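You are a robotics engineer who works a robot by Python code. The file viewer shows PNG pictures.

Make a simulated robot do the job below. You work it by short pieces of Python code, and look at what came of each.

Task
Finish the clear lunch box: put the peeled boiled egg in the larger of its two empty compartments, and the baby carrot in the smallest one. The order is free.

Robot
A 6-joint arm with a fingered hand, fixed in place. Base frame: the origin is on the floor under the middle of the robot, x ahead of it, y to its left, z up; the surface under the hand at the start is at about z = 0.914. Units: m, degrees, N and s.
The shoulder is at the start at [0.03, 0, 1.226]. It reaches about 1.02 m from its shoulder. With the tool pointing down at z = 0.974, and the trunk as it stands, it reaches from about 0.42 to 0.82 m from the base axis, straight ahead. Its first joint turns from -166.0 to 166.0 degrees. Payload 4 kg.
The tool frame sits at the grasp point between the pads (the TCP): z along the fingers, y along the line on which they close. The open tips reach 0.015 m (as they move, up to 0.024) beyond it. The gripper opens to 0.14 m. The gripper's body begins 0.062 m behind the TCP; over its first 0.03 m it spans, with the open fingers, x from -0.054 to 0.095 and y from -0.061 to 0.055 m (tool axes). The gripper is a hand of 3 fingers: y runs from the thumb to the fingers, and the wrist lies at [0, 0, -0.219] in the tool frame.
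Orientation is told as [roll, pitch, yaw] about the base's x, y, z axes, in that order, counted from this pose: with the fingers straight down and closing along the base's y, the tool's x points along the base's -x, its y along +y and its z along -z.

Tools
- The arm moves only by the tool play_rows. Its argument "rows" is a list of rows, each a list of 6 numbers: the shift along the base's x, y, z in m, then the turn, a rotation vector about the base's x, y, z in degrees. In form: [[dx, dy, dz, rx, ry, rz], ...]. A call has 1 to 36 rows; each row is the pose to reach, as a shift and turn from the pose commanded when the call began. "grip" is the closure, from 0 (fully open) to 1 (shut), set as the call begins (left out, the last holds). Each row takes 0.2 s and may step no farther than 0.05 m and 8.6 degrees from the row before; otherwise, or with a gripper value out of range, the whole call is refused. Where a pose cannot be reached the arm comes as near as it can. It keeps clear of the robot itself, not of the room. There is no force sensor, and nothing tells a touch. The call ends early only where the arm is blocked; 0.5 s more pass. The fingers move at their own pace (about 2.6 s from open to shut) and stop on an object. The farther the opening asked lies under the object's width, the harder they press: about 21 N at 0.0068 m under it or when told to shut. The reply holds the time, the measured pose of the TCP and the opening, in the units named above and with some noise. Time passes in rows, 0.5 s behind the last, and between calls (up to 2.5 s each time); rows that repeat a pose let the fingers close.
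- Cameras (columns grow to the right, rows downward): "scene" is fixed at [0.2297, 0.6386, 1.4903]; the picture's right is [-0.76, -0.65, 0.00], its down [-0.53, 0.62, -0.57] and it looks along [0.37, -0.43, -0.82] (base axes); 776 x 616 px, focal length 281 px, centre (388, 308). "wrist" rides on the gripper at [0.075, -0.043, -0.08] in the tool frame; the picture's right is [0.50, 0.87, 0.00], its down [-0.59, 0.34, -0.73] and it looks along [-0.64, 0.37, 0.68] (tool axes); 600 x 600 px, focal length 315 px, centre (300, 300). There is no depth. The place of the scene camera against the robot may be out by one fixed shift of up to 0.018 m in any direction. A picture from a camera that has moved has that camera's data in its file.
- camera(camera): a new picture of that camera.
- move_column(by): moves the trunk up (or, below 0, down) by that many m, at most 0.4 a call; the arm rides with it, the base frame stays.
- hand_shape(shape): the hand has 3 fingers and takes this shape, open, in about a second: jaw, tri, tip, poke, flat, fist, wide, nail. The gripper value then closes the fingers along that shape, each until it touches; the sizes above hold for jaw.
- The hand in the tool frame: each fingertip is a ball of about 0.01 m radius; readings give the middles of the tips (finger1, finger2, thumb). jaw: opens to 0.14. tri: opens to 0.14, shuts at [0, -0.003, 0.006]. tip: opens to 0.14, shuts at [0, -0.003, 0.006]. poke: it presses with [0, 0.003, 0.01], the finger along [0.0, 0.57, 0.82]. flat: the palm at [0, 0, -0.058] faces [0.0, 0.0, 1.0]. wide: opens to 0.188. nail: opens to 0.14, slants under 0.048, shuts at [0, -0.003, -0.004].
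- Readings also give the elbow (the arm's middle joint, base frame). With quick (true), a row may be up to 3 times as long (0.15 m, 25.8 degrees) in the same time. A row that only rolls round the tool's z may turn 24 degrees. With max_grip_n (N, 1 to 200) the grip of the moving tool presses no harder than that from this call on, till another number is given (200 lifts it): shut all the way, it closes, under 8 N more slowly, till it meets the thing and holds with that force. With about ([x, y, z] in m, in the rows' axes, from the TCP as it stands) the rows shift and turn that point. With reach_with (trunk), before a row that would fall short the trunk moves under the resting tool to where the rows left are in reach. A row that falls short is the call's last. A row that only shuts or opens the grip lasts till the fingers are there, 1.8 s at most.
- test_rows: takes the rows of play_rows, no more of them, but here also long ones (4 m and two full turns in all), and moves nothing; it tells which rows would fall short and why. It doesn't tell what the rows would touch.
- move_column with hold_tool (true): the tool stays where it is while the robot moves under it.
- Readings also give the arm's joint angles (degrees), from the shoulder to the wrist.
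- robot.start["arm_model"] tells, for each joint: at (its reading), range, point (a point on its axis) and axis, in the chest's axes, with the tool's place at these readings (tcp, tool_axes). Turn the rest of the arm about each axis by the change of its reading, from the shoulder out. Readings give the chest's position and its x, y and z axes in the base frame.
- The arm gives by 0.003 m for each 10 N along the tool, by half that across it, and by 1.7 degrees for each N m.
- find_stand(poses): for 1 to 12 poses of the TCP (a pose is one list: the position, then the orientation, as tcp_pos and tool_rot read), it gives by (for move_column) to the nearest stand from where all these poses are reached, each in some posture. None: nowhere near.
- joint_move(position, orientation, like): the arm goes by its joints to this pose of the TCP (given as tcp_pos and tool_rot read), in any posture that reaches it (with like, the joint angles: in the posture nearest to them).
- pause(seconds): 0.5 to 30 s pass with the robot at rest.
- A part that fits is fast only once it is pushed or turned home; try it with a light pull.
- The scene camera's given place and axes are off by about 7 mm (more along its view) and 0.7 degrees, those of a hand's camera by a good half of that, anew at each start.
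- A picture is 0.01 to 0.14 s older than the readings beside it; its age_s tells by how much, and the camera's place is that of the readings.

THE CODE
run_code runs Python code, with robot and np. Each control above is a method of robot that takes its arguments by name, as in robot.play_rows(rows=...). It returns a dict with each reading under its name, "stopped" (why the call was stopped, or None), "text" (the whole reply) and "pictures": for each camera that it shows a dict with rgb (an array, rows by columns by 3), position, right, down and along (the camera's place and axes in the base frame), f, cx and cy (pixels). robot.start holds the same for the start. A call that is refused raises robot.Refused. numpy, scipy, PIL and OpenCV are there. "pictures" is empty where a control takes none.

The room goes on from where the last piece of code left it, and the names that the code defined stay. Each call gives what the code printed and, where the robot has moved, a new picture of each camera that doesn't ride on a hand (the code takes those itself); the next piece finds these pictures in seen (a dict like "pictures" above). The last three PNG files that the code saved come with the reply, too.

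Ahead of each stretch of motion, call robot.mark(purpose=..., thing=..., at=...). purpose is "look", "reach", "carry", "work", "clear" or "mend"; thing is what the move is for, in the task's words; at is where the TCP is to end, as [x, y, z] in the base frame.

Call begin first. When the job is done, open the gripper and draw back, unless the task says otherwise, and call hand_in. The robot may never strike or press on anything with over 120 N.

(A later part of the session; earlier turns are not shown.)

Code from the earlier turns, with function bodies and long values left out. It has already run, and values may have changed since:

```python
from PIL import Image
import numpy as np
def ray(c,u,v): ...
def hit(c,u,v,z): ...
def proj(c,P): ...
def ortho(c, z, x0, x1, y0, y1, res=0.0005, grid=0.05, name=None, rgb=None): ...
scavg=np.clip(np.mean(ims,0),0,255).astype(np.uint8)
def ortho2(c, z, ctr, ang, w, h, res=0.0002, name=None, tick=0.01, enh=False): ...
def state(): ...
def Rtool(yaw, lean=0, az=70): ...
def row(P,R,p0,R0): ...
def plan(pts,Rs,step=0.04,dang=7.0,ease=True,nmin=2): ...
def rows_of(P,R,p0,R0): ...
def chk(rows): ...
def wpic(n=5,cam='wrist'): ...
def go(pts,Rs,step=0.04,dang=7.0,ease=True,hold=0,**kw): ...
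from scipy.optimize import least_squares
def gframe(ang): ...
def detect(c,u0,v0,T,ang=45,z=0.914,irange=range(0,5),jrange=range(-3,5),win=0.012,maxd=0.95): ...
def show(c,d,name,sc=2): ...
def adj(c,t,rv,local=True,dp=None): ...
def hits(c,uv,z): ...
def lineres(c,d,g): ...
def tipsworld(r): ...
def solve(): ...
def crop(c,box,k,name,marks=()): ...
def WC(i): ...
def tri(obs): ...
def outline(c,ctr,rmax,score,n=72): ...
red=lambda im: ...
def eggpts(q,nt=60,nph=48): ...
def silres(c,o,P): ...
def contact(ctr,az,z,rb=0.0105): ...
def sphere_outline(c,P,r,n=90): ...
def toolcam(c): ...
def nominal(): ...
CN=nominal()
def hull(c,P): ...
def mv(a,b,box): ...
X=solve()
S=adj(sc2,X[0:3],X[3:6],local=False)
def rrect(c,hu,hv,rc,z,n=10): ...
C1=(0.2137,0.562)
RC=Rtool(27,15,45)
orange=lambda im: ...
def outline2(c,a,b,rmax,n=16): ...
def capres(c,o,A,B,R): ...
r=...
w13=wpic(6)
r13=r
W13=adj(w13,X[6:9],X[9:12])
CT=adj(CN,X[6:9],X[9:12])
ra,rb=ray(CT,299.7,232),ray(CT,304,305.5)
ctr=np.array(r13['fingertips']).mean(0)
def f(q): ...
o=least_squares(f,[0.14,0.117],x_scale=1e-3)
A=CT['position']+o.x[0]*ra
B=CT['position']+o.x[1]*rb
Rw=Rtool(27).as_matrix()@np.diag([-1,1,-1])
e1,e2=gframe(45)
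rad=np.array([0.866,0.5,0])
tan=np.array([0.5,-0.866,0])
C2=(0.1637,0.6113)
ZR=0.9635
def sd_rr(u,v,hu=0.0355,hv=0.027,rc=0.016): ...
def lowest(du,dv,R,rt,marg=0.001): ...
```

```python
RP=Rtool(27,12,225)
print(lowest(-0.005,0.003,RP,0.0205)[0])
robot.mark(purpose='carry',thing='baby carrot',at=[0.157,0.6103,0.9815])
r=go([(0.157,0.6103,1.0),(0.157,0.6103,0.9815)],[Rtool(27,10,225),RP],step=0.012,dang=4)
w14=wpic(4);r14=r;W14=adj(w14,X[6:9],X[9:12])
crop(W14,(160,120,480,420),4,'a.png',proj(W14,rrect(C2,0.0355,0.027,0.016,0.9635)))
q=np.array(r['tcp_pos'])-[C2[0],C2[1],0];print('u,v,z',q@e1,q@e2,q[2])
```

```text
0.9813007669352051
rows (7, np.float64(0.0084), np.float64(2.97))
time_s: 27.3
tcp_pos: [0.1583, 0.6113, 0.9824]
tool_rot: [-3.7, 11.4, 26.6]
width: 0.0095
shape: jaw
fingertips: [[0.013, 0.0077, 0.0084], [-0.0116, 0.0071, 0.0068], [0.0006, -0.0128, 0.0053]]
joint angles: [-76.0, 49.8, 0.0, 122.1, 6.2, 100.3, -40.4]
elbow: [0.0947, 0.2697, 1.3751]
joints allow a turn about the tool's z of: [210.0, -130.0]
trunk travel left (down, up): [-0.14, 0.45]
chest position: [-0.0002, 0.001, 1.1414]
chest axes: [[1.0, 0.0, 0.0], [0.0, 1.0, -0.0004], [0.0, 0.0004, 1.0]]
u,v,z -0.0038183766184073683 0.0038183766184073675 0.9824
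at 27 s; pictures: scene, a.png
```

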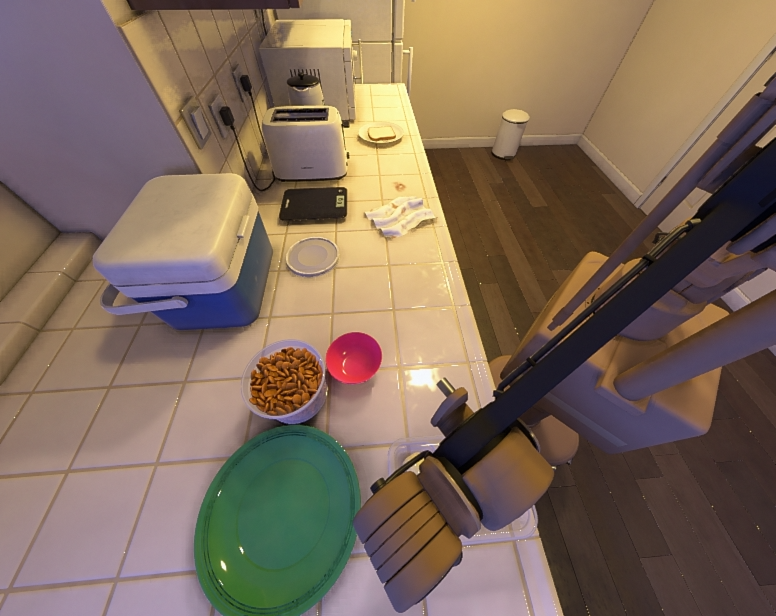

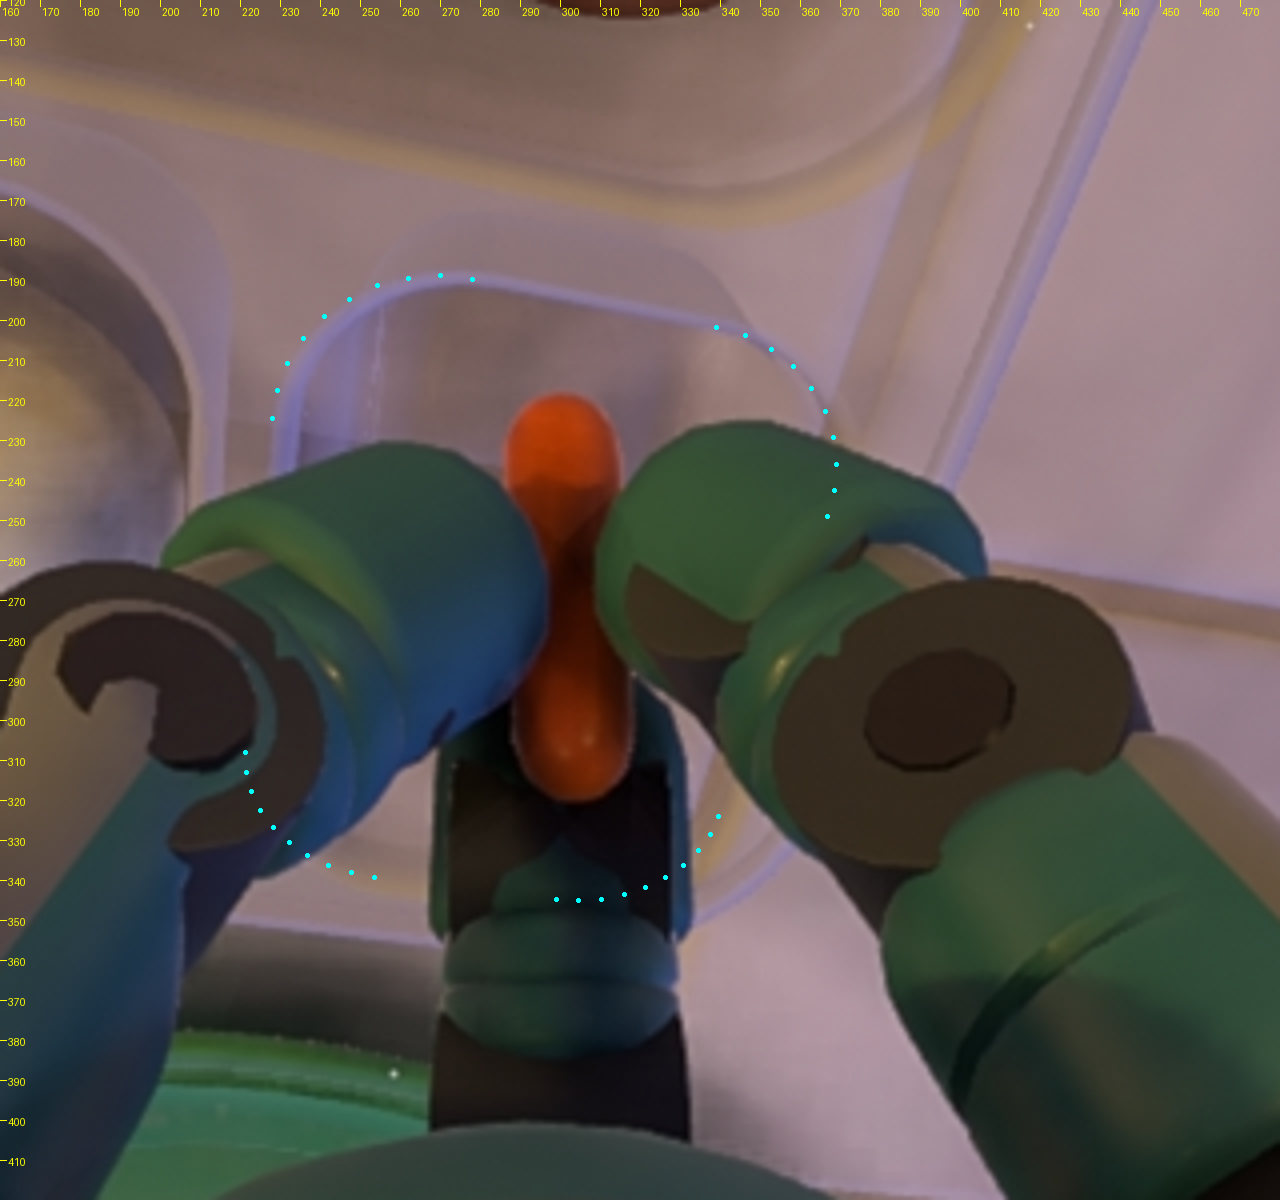

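```python
robot.mark(purpose='clear',thing='baby carrot',at=[0.157,0.6103,0.9815])
r=robot.play_rows(rows=[[0,0,0,0,0,0]],grip=0.85);print(r['text'])
w15=wpic(1);r15=r
crop(w15,(160,120,480,420),4,'a.png')
```

```text
time_s: 28.5
tcp_pos: [0.1583, 0.6112, 0.9825]
tool_rot: [-3.7, 11.4, 26.6]
width: 0.0227
shape: jaw
fingertips: [[0.0184, 0.0111, 0.0055], [-0.0173, 0.0099, 0.0047], [-0.0003, -0.0219, 0.005]]
joint angles: [-76.0, 49.8, 0.0, 122.1, 6.2, 100.3, -40.4]
elbow: [0.0947, 0.2697, 1.3751]
joints allow a turn about the tool's z of: [210.0, -130.0]
trunk travel left (down, up): [-0.14, 0.45]
chest position: [-0.0001, 0.0009, 1.1414]
chest axes: [[1.0, 0.0, -0.0001], [0.0, 1.0, -0.0004], [0.0001, 0.0004, 1.0]]
at 29 s; pictures: scene, a.png
```

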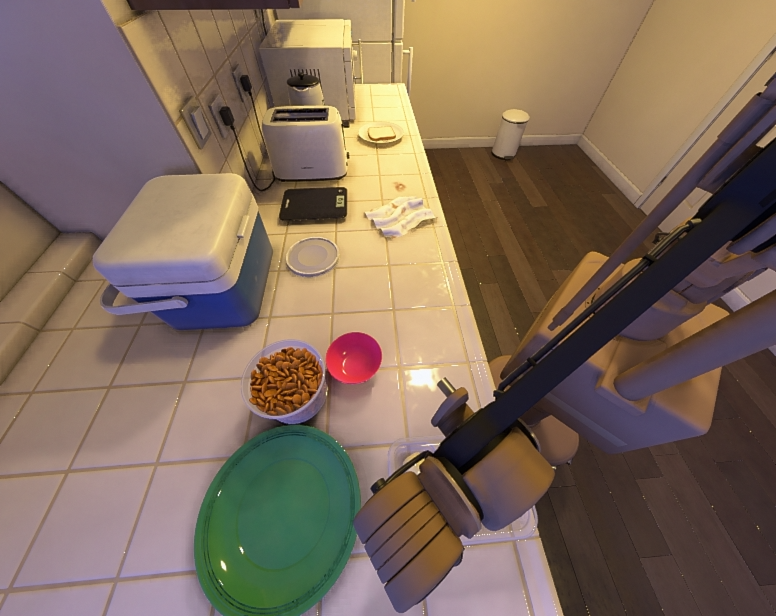

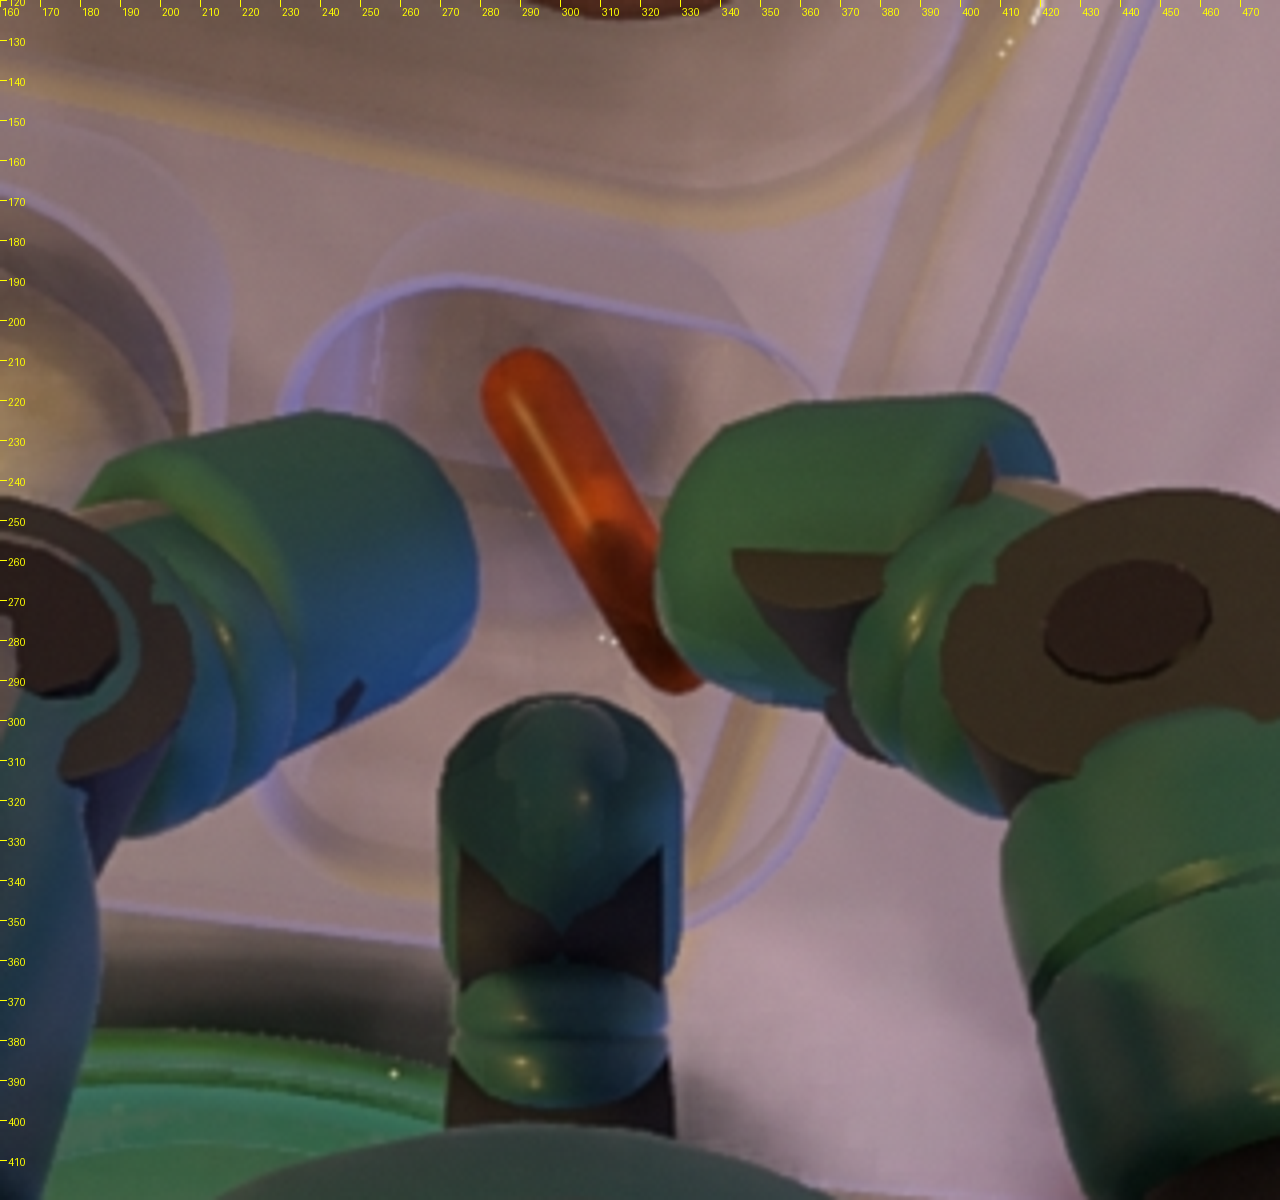

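```python
robot.mark(purpose='clear',thing='lunch box',at=[0.31,0.49,1.12])
r=go([(0.160,0.612,1.025)],[Rtool(27,8,225)],step=0.025,ease=False)
w16=wpic(4)
r=go([(0.20,0.58,1.075),(0.31,0.49,1.12)],[Rtool(27,3,225),Rtool(27)],step=0.04,grip=0.0)
s17=wpic(6,'scene');w17=wpic(4)
Image.fromarray(w16['rgb']).crop((0,0,600,400)).resize((1500,1000),Image.LANCZOS).save('a.png')
A_=Image.fromarray(scavg).crop((370,415,550,565)).resize((900,750),Image.BICUBIC);B_=Image.fromarray(s17['rgb']).crop((370,415,550,565)).resize((900,750),Image.BICUBIC)
I=Image.new('RGB',(1800,750));I.paste(A_,(0,0));I.paste(B_,(900,0));I.save('b.png')
Image.fromarray(w17['rgb']).resize((1200,1200),Image.LANCZOS).save('c.png')
```

```text
rows (2, np.float64(0.0218), np.float64(2.0))
time_s: 29.3
tcp_pos: [0.1621, 0.6129, 1.0265]
tool_rot: [-2.5, 7.5, 26.8]
width: 0.0222
shape: jaw
fingertips: [[0.0176, 0.0111, 0.0051], [-0.0173, 0.0099, 0.0047], [-0.0003, -0.0219, 0.005]]
joint angles: [-76.4, 44.5, 0.0, 117.9, 4.0, 96.8, -40.3]
elbow: [0.0917, 0.2474, 1.3997]
joints allow a turn about the tool's z of: [210.0, -130.0]
trunk travel left (down, up): [-0.14, 0.45]
chest position: [-0.0002, 0.0008, 1.1415]
chest axes: [[1.0, 0.0, 0.0], [0.0, 1.0, -0.0002], [0.0, 0.0002, 1.0]]
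rows (8, np.float64(0.0353), np.float64(2.39))
NOT PLAYED would fall short: row 8 (row 8: the arm would meet the robot's body; short by 0.006 m and 0.0 degrees; the last pose is in reach with the trunk moved by 0.05 m; with reach_with the robot looks for a place from which the rows are in reach)
fingertips at the last pose, as now bent (base frame): [[0.29, 0.492, 1.116], [0.322, 0.507, 1.116], [0.32, 0.471, 1.116]]
at 29 s; pictures: scene, a.png, b.png, c.png
```

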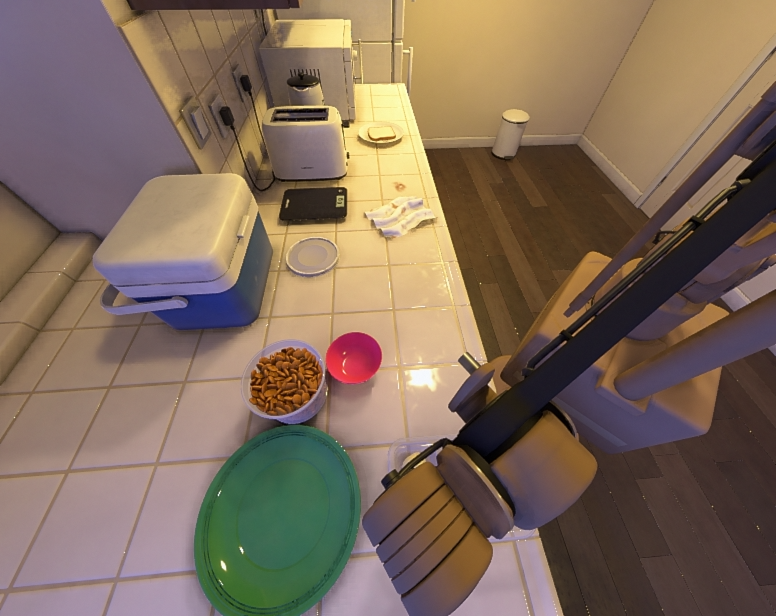

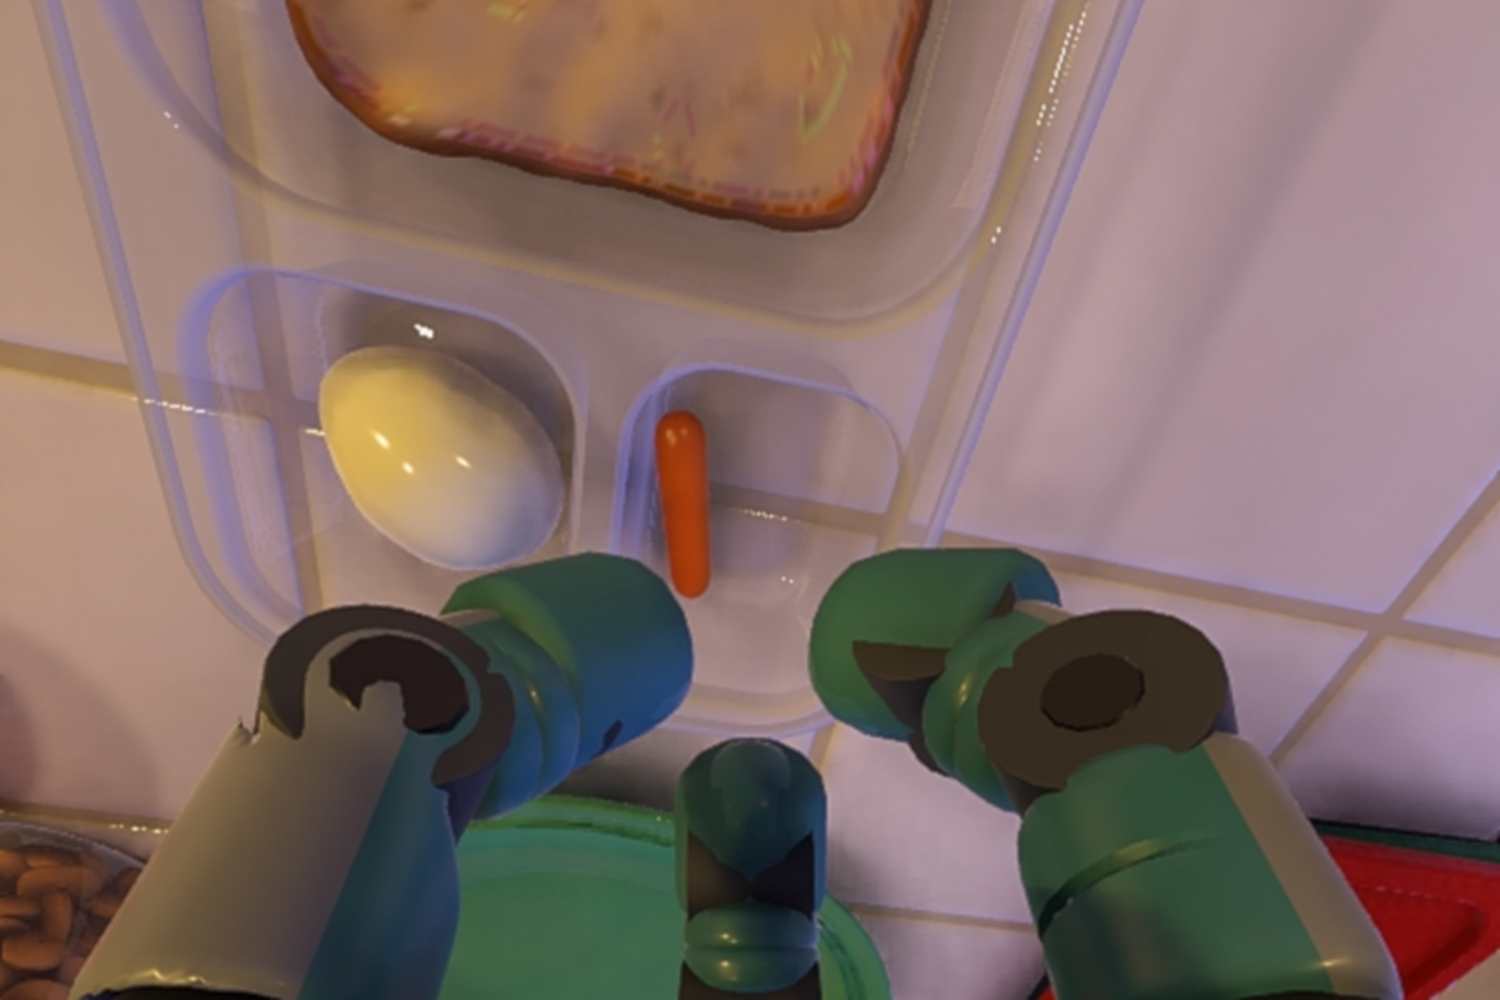

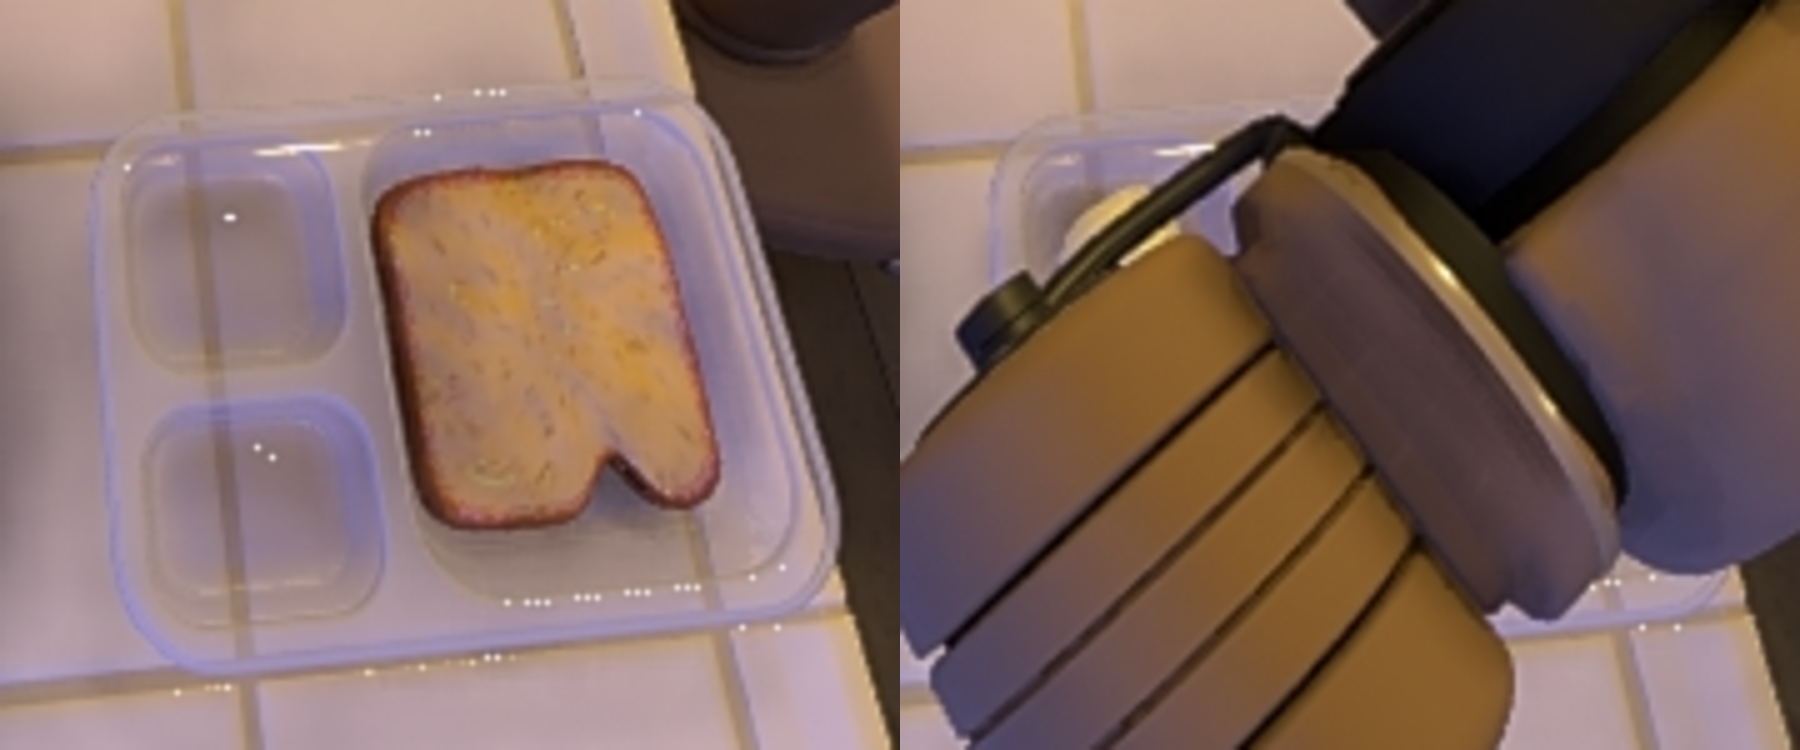

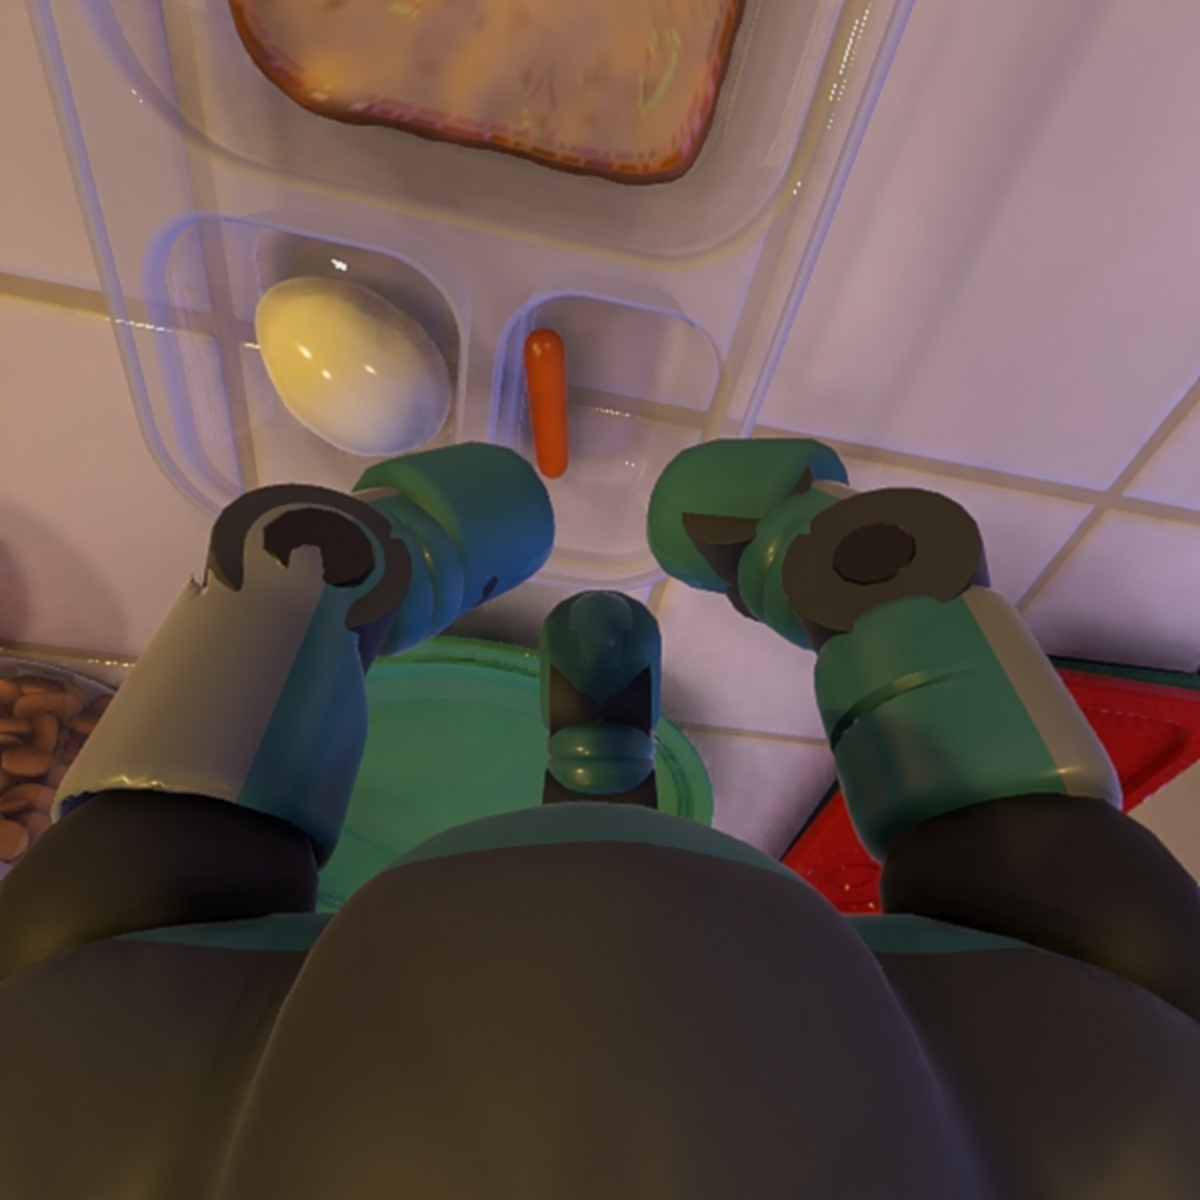

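```python
robot.mark(purpose='clear',thing='lunch box',at=[0.325,0.55,1.11])
r=go([(0.21,0.60,1.075),(0.325,0.55,1.11)],[Rtool(27,3,225),Rtool(27)],step=0.032,grip=0.0)
s17=wpic(6,'scene');w17=wpic(4)
A_=Image.fromarray(scavg).crop((370,415,550,565)).resize((900,750),Image.BICUBIC);B_=Image.fromarray(s17['rgb']).crop((370,415,550,565)).resize((900,750),Image.BICUBIC)
I=Image.new('RGB',(1800,750));I.paste(A_,(0,0));I.paste(B_,(900,0));I.save('b.png')
```

```text
rows (9, np.float64(0.0284), np.float64(1.89))
time_s: 31.5
tcp_pos: [0.3269, 0.5496, 1.1097]
tool_rot: [0.1, 0.0, 27.1]
width: 0.14
shape: jaw
fingertips: [[0.0703, 0.04, 0.0067], [-0.07, 0.0399, 0.0061], [0.0004, -0.0798, 0.0054]]
joint angles: [-61.6, 34.6, 0.0, 109.3, 0.1, 90.0, -55.4]
elbow: [0.1283, 0.1818, 1.4426]
joints allow a turn about the tool's z of: [220.0, -110.0]
trunk travel left (down, up): [-0.14, 0.45]
chest position: [-0.0, 0.0009, 1.1414]
chest axes: [[1.0, 0.0001, -0.0002], [-0.0001, 1.0, -0.0004], [0.0002, 0.0004, 1.0]]
at 32 s; pictures: scene, b.png
```

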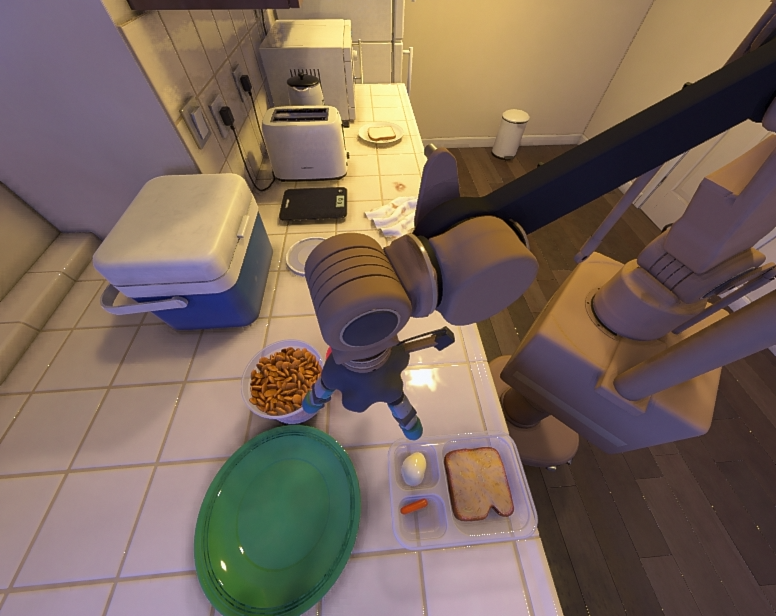

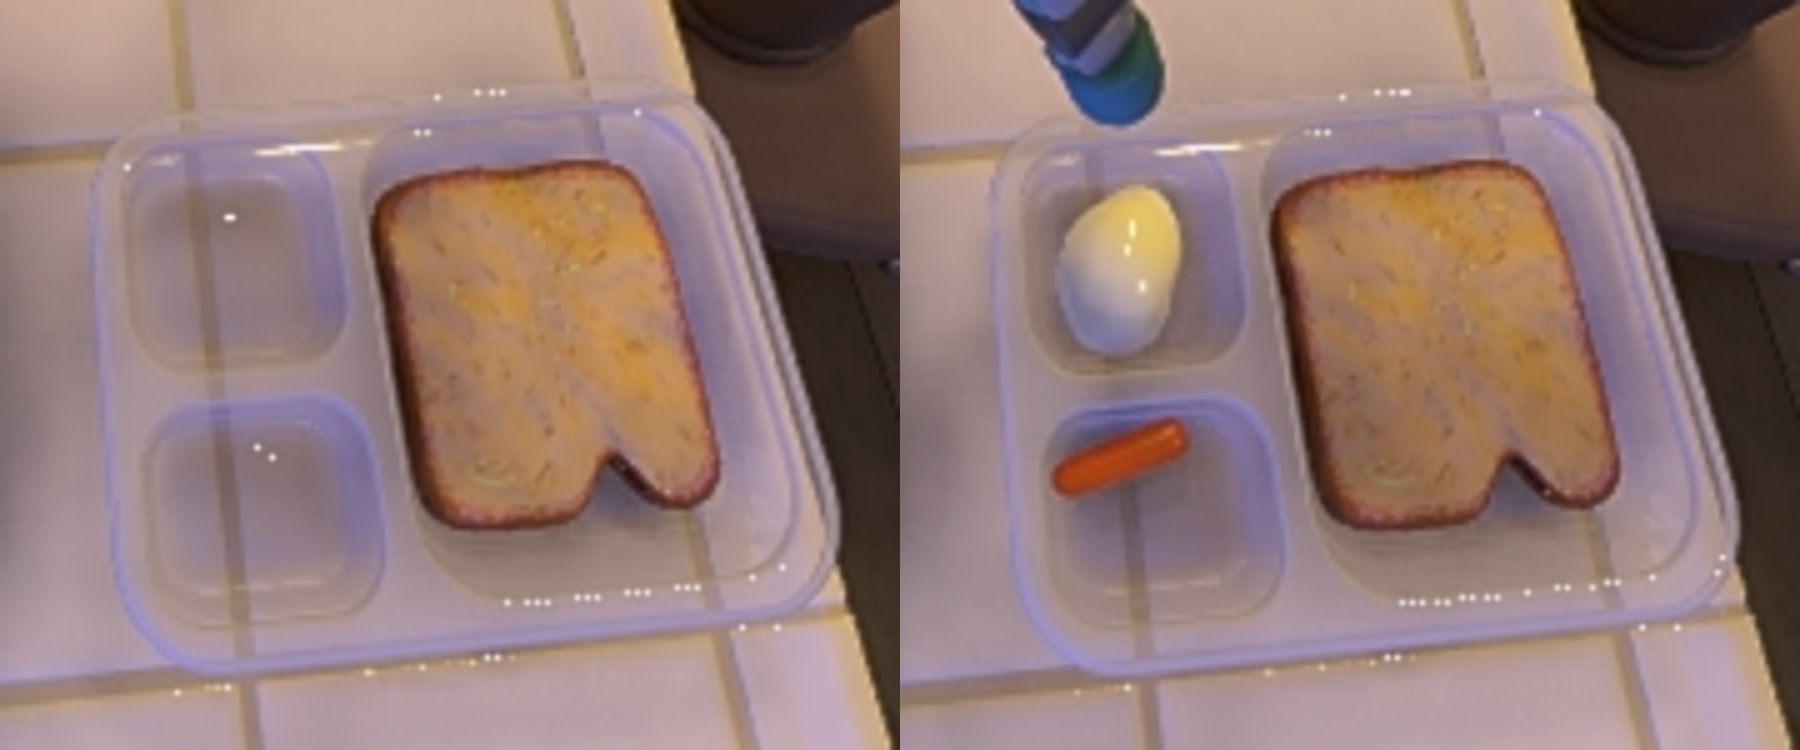

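```python
s18=wpic(10,'scene');S18=adj(s18,X[0:3],X[3:6],local=False)
A_=ortho2(S,0.941,(0.355,0.704),87,0.08,0.08,res=0.0001);B_=ortho2(S18,0.936,(0.217,0.570),110,0.08,0.08,res=0.0001)
I=Image.new('RGB',(1600,800));I.paste(A_,(0,0));I.paste(B_,(800,0));I.save('a.png')
w18=wpic(6);Image.fromarray(w18['rgb']).crop((400,0,600,200)).resize((1000,1000),Image.BICUBIC).save('b.png')
print(np.abs(s18['rgb'].astype(float)-s17['rgb'])[440:545,392:450].max())
```

```text
2.0
at 32 s; pictures: a.png, b.png
```

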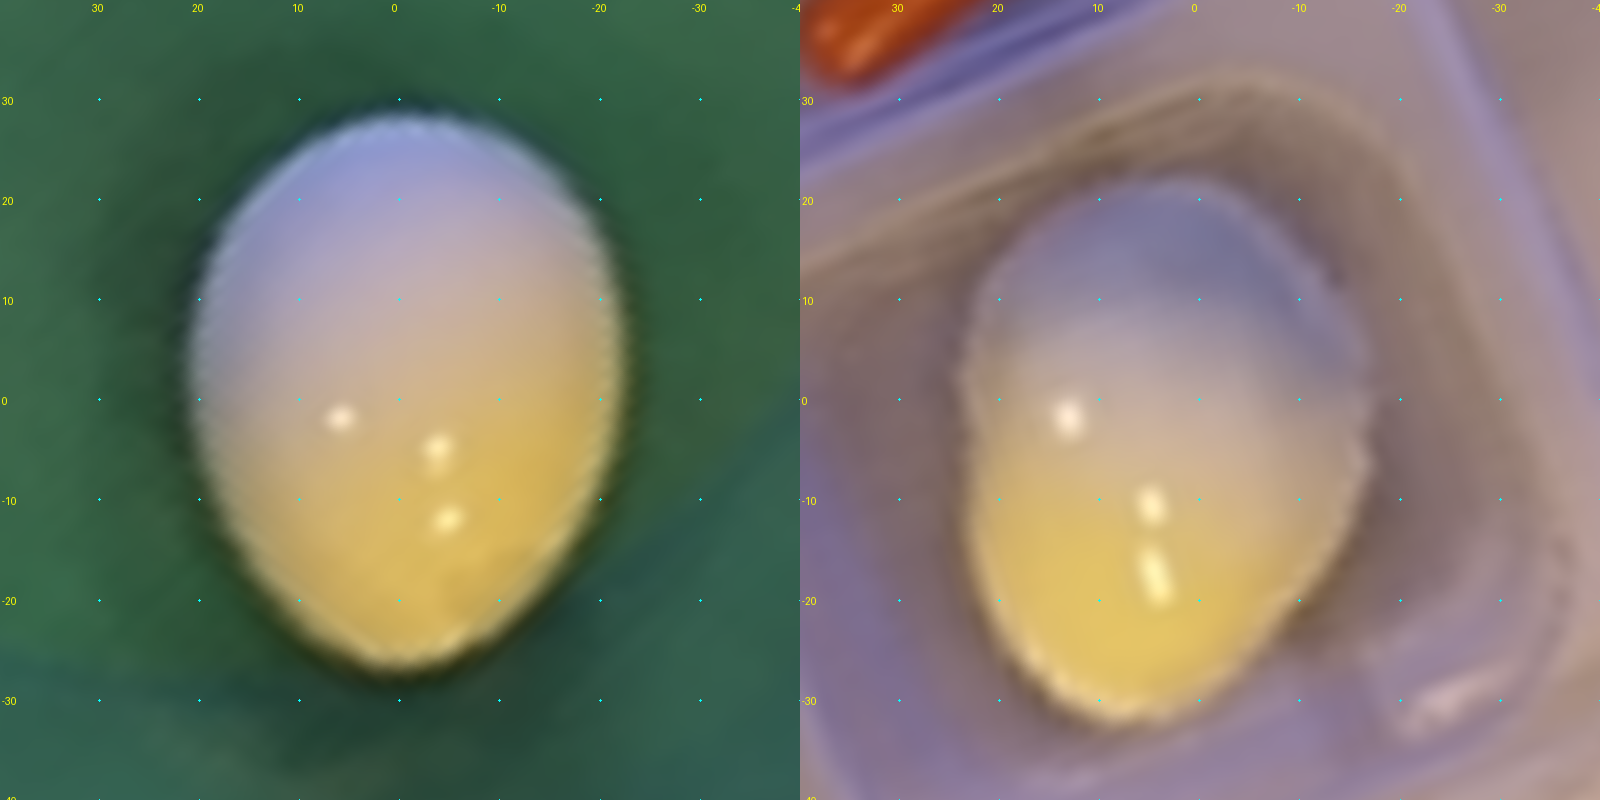

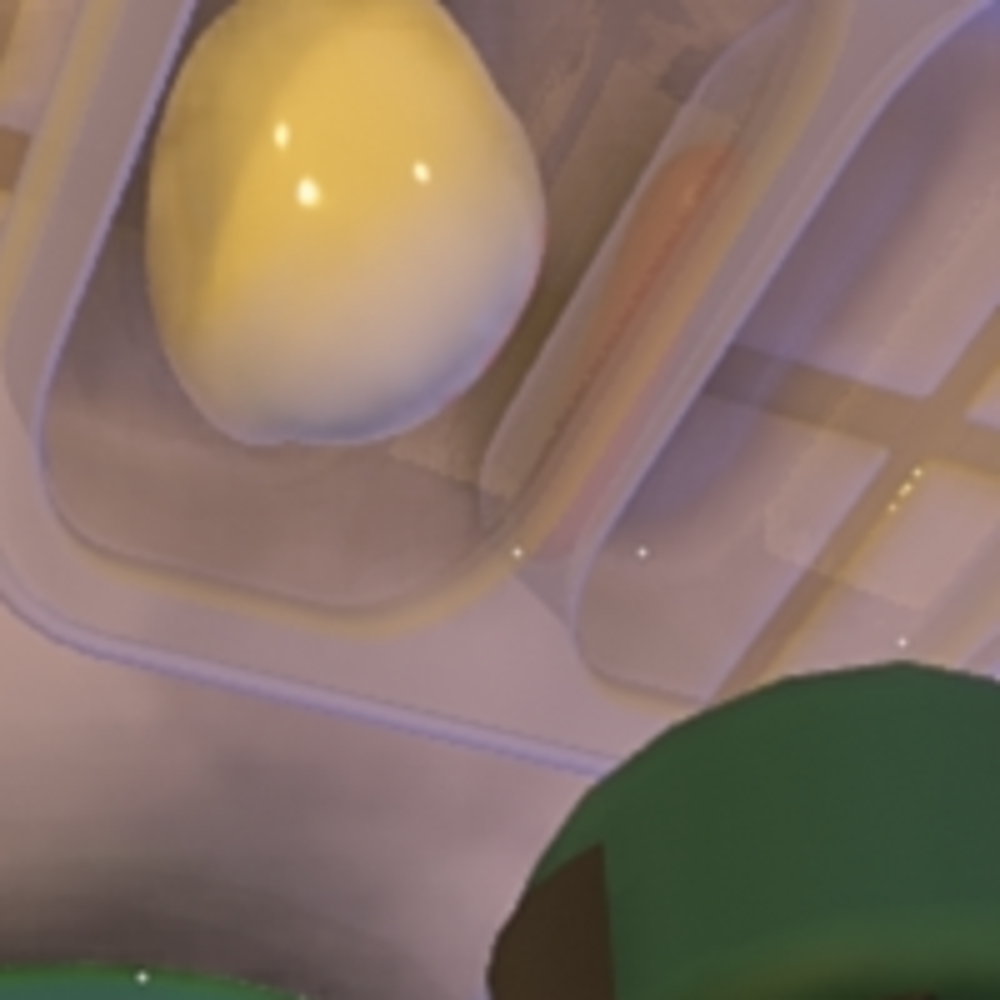

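Request:
hand_in()

```text
Handed in.
```

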